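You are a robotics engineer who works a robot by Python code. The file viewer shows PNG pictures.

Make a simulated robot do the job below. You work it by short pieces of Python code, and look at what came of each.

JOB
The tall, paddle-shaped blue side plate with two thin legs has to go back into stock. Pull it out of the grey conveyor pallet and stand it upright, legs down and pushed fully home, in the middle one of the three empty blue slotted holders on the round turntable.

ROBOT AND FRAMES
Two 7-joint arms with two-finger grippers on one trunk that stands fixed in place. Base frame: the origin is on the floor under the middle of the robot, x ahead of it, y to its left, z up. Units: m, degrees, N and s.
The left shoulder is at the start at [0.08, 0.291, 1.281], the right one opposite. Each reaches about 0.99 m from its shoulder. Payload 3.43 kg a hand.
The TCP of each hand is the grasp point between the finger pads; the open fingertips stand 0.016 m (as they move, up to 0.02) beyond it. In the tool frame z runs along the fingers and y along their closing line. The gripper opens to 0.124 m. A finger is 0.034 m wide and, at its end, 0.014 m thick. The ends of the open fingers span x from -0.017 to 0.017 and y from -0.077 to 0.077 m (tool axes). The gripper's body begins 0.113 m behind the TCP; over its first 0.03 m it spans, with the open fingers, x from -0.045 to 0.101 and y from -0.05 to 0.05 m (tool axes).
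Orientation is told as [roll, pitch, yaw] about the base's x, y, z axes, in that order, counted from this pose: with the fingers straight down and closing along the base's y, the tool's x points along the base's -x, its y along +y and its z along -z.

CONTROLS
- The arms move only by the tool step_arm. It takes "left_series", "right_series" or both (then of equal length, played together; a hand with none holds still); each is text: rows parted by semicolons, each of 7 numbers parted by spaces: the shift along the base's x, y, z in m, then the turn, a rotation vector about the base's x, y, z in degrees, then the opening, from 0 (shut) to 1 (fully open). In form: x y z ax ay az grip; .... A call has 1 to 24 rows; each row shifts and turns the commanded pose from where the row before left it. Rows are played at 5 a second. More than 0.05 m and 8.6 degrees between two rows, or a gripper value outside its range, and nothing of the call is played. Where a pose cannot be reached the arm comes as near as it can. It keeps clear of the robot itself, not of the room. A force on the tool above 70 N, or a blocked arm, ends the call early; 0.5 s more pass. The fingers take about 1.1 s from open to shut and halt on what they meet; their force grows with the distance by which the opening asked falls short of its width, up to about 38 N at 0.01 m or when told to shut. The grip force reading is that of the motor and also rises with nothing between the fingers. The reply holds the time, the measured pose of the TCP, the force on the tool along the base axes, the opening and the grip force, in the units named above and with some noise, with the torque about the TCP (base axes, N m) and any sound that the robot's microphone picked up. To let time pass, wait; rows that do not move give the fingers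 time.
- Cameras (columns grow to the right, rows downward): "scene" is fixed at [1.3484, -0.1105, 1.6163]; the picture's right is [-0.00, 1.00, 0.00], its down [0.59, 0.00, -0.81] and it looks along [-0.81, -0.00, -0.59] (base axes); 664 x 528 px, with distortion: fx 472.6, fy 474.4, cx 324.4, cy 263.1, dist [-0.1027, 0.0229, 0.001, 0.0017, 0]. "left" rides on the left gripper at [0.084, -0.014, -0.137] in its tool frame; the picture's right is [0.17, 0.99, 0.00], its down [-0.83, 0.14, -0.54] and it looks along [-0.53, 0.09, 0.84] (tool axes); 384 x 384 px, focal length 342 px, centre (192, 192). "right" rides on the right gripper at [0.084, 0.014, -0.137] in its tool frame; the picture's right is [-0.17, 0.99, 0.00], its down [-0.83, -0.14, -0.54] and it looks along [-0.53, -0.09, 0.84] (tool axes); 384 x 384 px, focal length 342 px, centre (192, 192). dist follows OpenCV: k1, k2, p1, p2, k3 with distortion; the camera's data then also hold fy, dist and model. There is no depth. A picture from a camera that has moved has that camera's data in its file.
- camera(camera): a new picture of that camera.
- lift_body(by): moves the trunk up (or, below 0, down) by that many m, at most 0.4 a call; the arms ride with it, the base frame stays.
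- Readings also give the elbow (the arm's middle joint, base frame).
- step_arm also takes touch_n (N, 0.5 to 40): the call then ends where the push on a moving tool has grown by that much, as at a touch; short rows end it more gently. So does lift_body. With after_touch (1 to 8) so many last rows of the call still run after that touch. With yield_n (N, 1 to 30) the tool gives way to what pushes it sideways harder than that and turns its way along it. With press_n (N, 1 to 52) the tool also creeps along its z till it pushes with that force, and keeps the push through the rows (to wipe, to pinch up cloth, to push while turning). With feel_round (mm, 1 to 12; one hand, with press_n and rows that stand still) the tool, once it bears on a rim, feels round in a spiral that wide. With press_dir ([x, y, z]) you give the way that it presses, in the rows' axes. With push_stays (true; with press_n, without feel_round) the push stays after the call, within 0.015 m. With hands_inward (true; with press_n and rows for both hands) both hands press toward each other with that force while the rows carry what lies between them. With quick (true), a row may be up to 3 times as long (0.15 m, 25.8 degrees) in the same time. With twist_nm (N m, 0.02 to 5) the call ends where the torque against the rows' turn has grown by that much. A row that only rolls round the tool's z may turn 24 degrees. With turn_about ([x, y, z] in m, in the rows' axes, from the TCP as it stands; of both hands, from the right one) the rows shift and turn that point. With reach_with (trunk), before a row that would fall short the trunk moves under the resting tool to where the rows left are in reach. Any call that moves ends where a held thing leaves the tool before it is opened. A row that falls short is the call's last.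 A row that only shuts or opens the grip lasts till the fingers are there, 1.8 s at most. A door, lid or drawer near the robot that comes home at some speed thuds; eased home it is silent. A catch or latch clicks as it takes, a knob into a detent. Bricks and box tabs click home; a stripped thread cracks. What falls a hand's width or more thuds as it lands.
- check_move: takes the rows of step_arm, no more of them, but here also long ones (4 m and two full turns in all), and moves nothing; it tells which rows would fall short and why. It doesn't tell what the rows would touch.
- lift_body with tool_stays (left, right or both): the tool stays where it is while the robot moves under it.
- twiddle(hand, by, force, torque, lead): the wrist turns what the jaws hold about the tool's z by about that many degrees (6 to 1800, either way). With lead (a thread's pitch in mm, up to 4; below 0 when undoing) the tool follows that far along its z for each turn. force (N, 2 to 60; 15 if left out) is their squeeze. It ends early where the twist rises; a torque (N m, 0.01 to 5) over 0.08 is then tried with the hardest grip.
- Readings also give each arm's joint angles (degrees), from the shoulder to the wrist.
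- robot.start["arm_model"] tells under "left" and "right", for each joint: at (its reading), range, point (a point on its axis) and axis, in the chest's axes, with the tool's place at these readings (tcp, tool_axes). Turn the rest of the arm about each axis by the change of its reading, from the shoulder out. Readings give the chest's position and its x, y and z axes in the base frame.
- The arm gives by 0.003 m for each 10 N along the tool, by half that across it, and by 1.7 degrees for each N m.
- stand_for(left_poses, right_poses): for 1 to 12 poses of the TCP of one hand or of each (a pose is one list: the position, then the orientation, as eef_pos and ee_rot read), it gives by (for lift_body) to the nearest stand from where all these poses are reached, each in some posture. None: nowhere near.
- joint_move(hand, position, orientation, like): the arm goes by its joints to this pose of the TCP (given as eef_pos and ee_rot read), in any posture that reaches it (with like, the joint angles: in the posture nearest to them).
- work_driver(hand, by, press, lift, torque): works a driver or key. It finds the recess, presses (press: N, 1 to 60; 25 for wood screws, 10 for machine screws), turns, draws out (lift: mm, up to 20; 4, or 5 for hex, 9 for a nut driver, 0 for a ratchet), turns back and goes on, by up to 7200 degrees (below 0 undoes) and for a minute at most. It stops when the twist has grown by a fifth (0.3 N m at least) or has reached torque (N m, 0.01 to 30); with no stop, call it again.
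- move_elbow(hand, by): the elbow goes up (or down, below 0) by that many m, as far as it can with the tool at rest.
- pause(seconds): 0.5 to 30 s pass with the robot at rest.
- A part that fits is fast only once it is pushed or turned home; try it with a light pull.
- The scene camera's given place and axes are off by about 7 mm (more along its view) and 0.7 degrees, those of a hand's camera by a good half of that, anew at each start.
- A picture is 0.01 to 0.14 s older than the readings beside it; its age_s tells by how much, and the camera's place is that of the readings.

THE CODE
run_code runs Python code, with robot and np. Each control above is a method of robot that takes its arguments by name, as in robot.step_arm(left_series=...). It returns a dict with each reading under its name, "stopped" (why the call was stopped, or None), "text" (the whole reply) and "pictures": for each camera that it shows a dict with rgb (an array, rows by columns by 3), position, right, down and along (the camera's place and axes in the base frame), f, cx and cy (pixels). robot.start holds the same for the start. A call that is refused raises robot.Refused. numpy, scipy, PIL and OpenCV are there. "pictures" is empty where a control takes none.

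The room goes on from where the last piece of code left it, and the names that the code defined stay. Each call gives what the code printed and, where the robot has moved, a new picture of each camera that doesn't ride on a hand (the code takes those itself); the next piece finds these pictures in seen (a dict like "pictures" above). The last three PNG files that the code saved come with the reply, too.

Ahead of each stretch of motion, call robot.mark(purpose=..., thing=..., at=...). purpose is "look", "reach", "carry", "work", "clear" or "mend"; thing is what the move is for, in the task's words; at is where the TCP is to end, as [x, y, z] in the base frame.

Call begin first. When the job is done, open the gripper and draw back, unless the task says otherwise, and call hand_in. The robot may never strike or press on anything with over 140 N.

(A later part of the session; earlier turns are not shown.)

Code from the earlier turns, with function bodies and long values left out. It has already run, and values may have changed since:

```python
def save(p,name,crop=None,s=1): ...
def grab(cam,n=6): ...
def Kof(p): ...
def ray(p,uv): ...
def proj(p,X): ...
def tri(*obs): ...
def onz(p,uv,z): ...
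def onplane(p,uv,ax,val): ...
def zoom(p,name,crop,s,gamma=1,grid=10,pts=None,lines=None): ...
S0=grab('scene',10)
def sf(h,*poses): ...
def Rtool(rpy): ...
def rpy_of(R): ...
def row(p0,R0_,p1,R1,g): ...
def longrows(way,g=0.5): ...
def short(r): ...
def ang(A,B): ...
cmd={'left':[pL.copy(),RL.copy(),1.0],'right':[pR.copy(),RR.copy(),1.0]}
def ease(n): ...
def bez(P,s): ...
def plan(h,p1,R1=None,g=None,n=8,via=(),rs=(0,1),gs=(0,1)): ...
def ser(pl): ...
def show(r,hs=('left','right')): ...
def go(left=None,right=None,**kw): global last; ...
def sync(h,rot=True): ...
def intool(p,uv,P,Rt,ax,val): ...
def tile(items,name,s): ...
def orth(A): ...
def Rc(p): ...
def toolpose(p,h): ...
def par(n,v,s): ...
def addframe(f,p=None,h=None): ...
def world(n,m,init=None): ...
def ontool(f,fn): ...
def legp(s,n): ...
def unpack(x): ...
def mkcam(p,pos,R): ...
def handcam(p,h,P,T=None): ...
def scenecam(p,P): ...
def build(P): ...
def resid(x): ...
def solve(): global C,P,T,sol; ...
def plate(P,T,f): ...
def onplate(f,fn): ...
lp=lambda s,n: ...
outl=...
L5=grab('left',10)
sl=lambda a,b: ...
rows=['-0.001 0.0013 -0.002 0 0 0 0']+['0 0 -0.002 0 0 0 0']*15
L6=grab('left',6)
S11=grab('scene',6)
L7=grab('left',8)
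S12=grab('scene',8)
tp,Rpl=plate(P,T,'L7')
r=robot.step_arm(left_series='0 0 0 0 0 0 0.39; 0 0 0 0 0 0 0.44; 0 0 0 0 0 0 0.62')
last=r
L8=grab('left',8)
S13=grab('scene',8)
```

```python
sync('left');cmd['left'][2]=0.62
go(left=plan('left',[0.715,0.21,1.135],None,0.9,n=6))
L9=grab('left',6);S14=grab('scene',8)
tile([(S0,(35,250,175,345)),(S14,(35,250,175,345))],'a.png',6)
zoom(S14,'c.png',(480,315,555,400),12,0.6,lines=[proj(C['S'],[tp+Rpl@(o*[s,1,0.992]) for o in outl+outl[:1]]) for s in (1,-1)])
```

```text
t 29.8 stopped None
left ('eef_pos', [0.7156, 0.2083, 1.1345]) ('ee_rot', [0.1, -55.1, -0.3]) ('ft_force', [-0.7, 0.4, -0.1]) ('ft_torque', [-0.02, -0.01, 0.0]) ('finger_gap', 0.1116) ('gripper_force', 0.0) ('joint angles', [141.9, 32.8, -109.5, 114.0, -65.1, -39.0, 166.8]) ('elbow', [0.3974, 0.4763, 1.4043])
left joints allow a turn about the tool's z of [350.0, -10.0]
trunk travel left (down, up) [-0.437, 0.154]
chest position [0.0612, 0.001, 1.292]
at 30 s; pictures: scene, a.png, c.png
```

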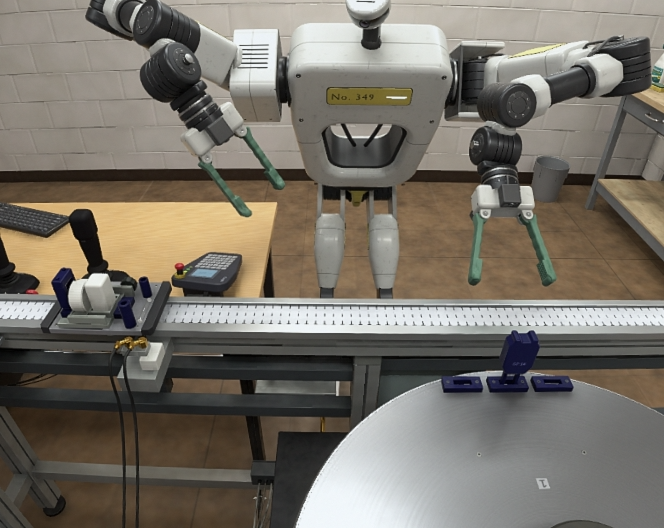

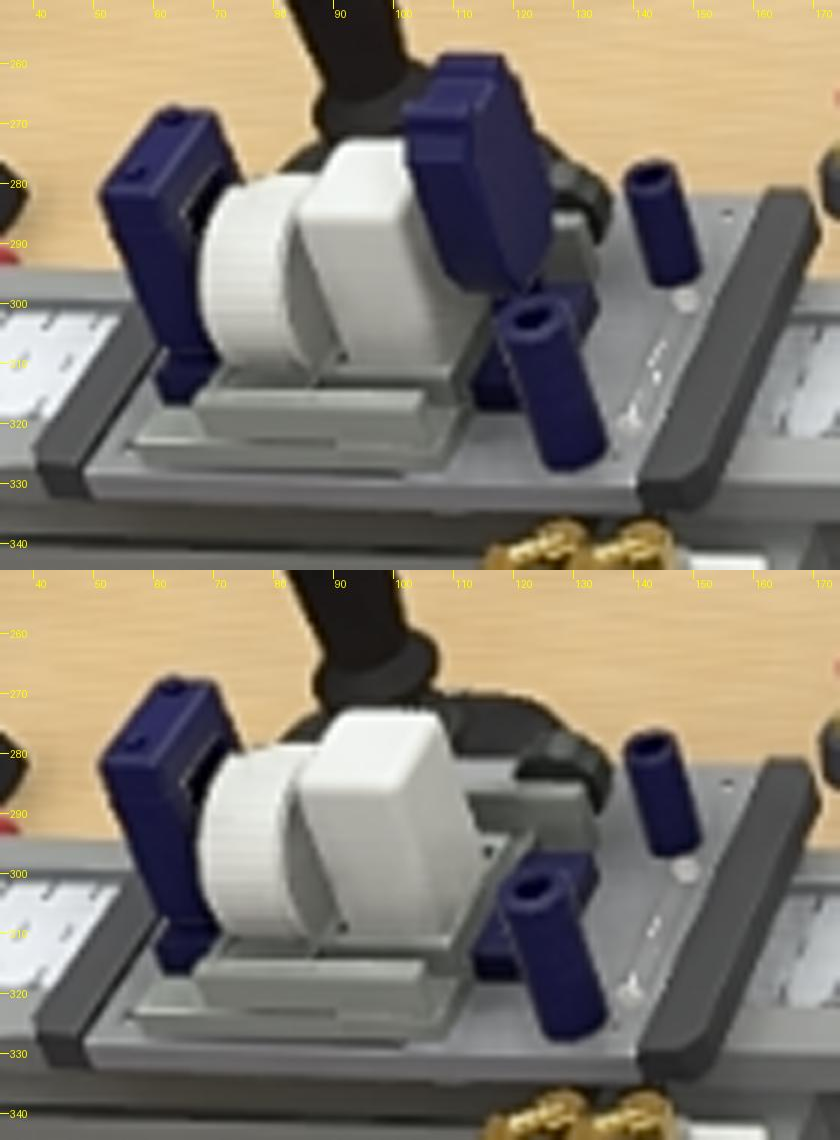

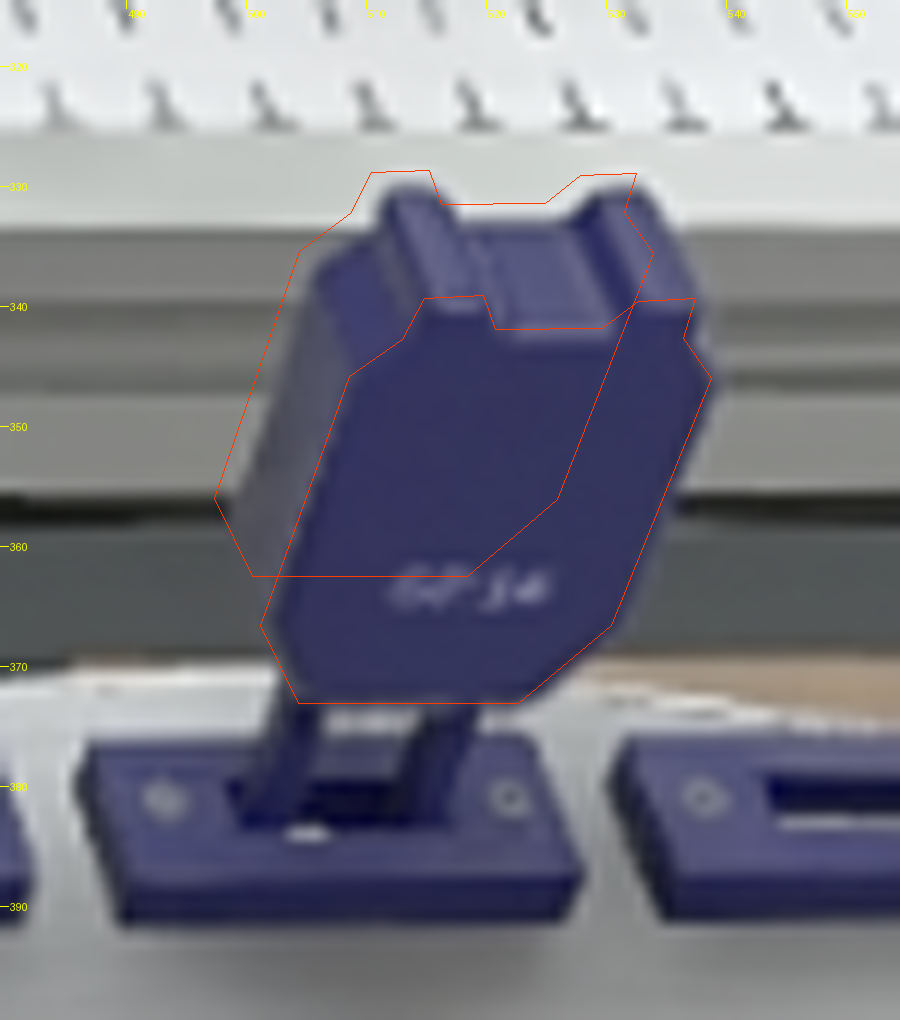

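Request:
hand_in()

```text
Handed in.
```

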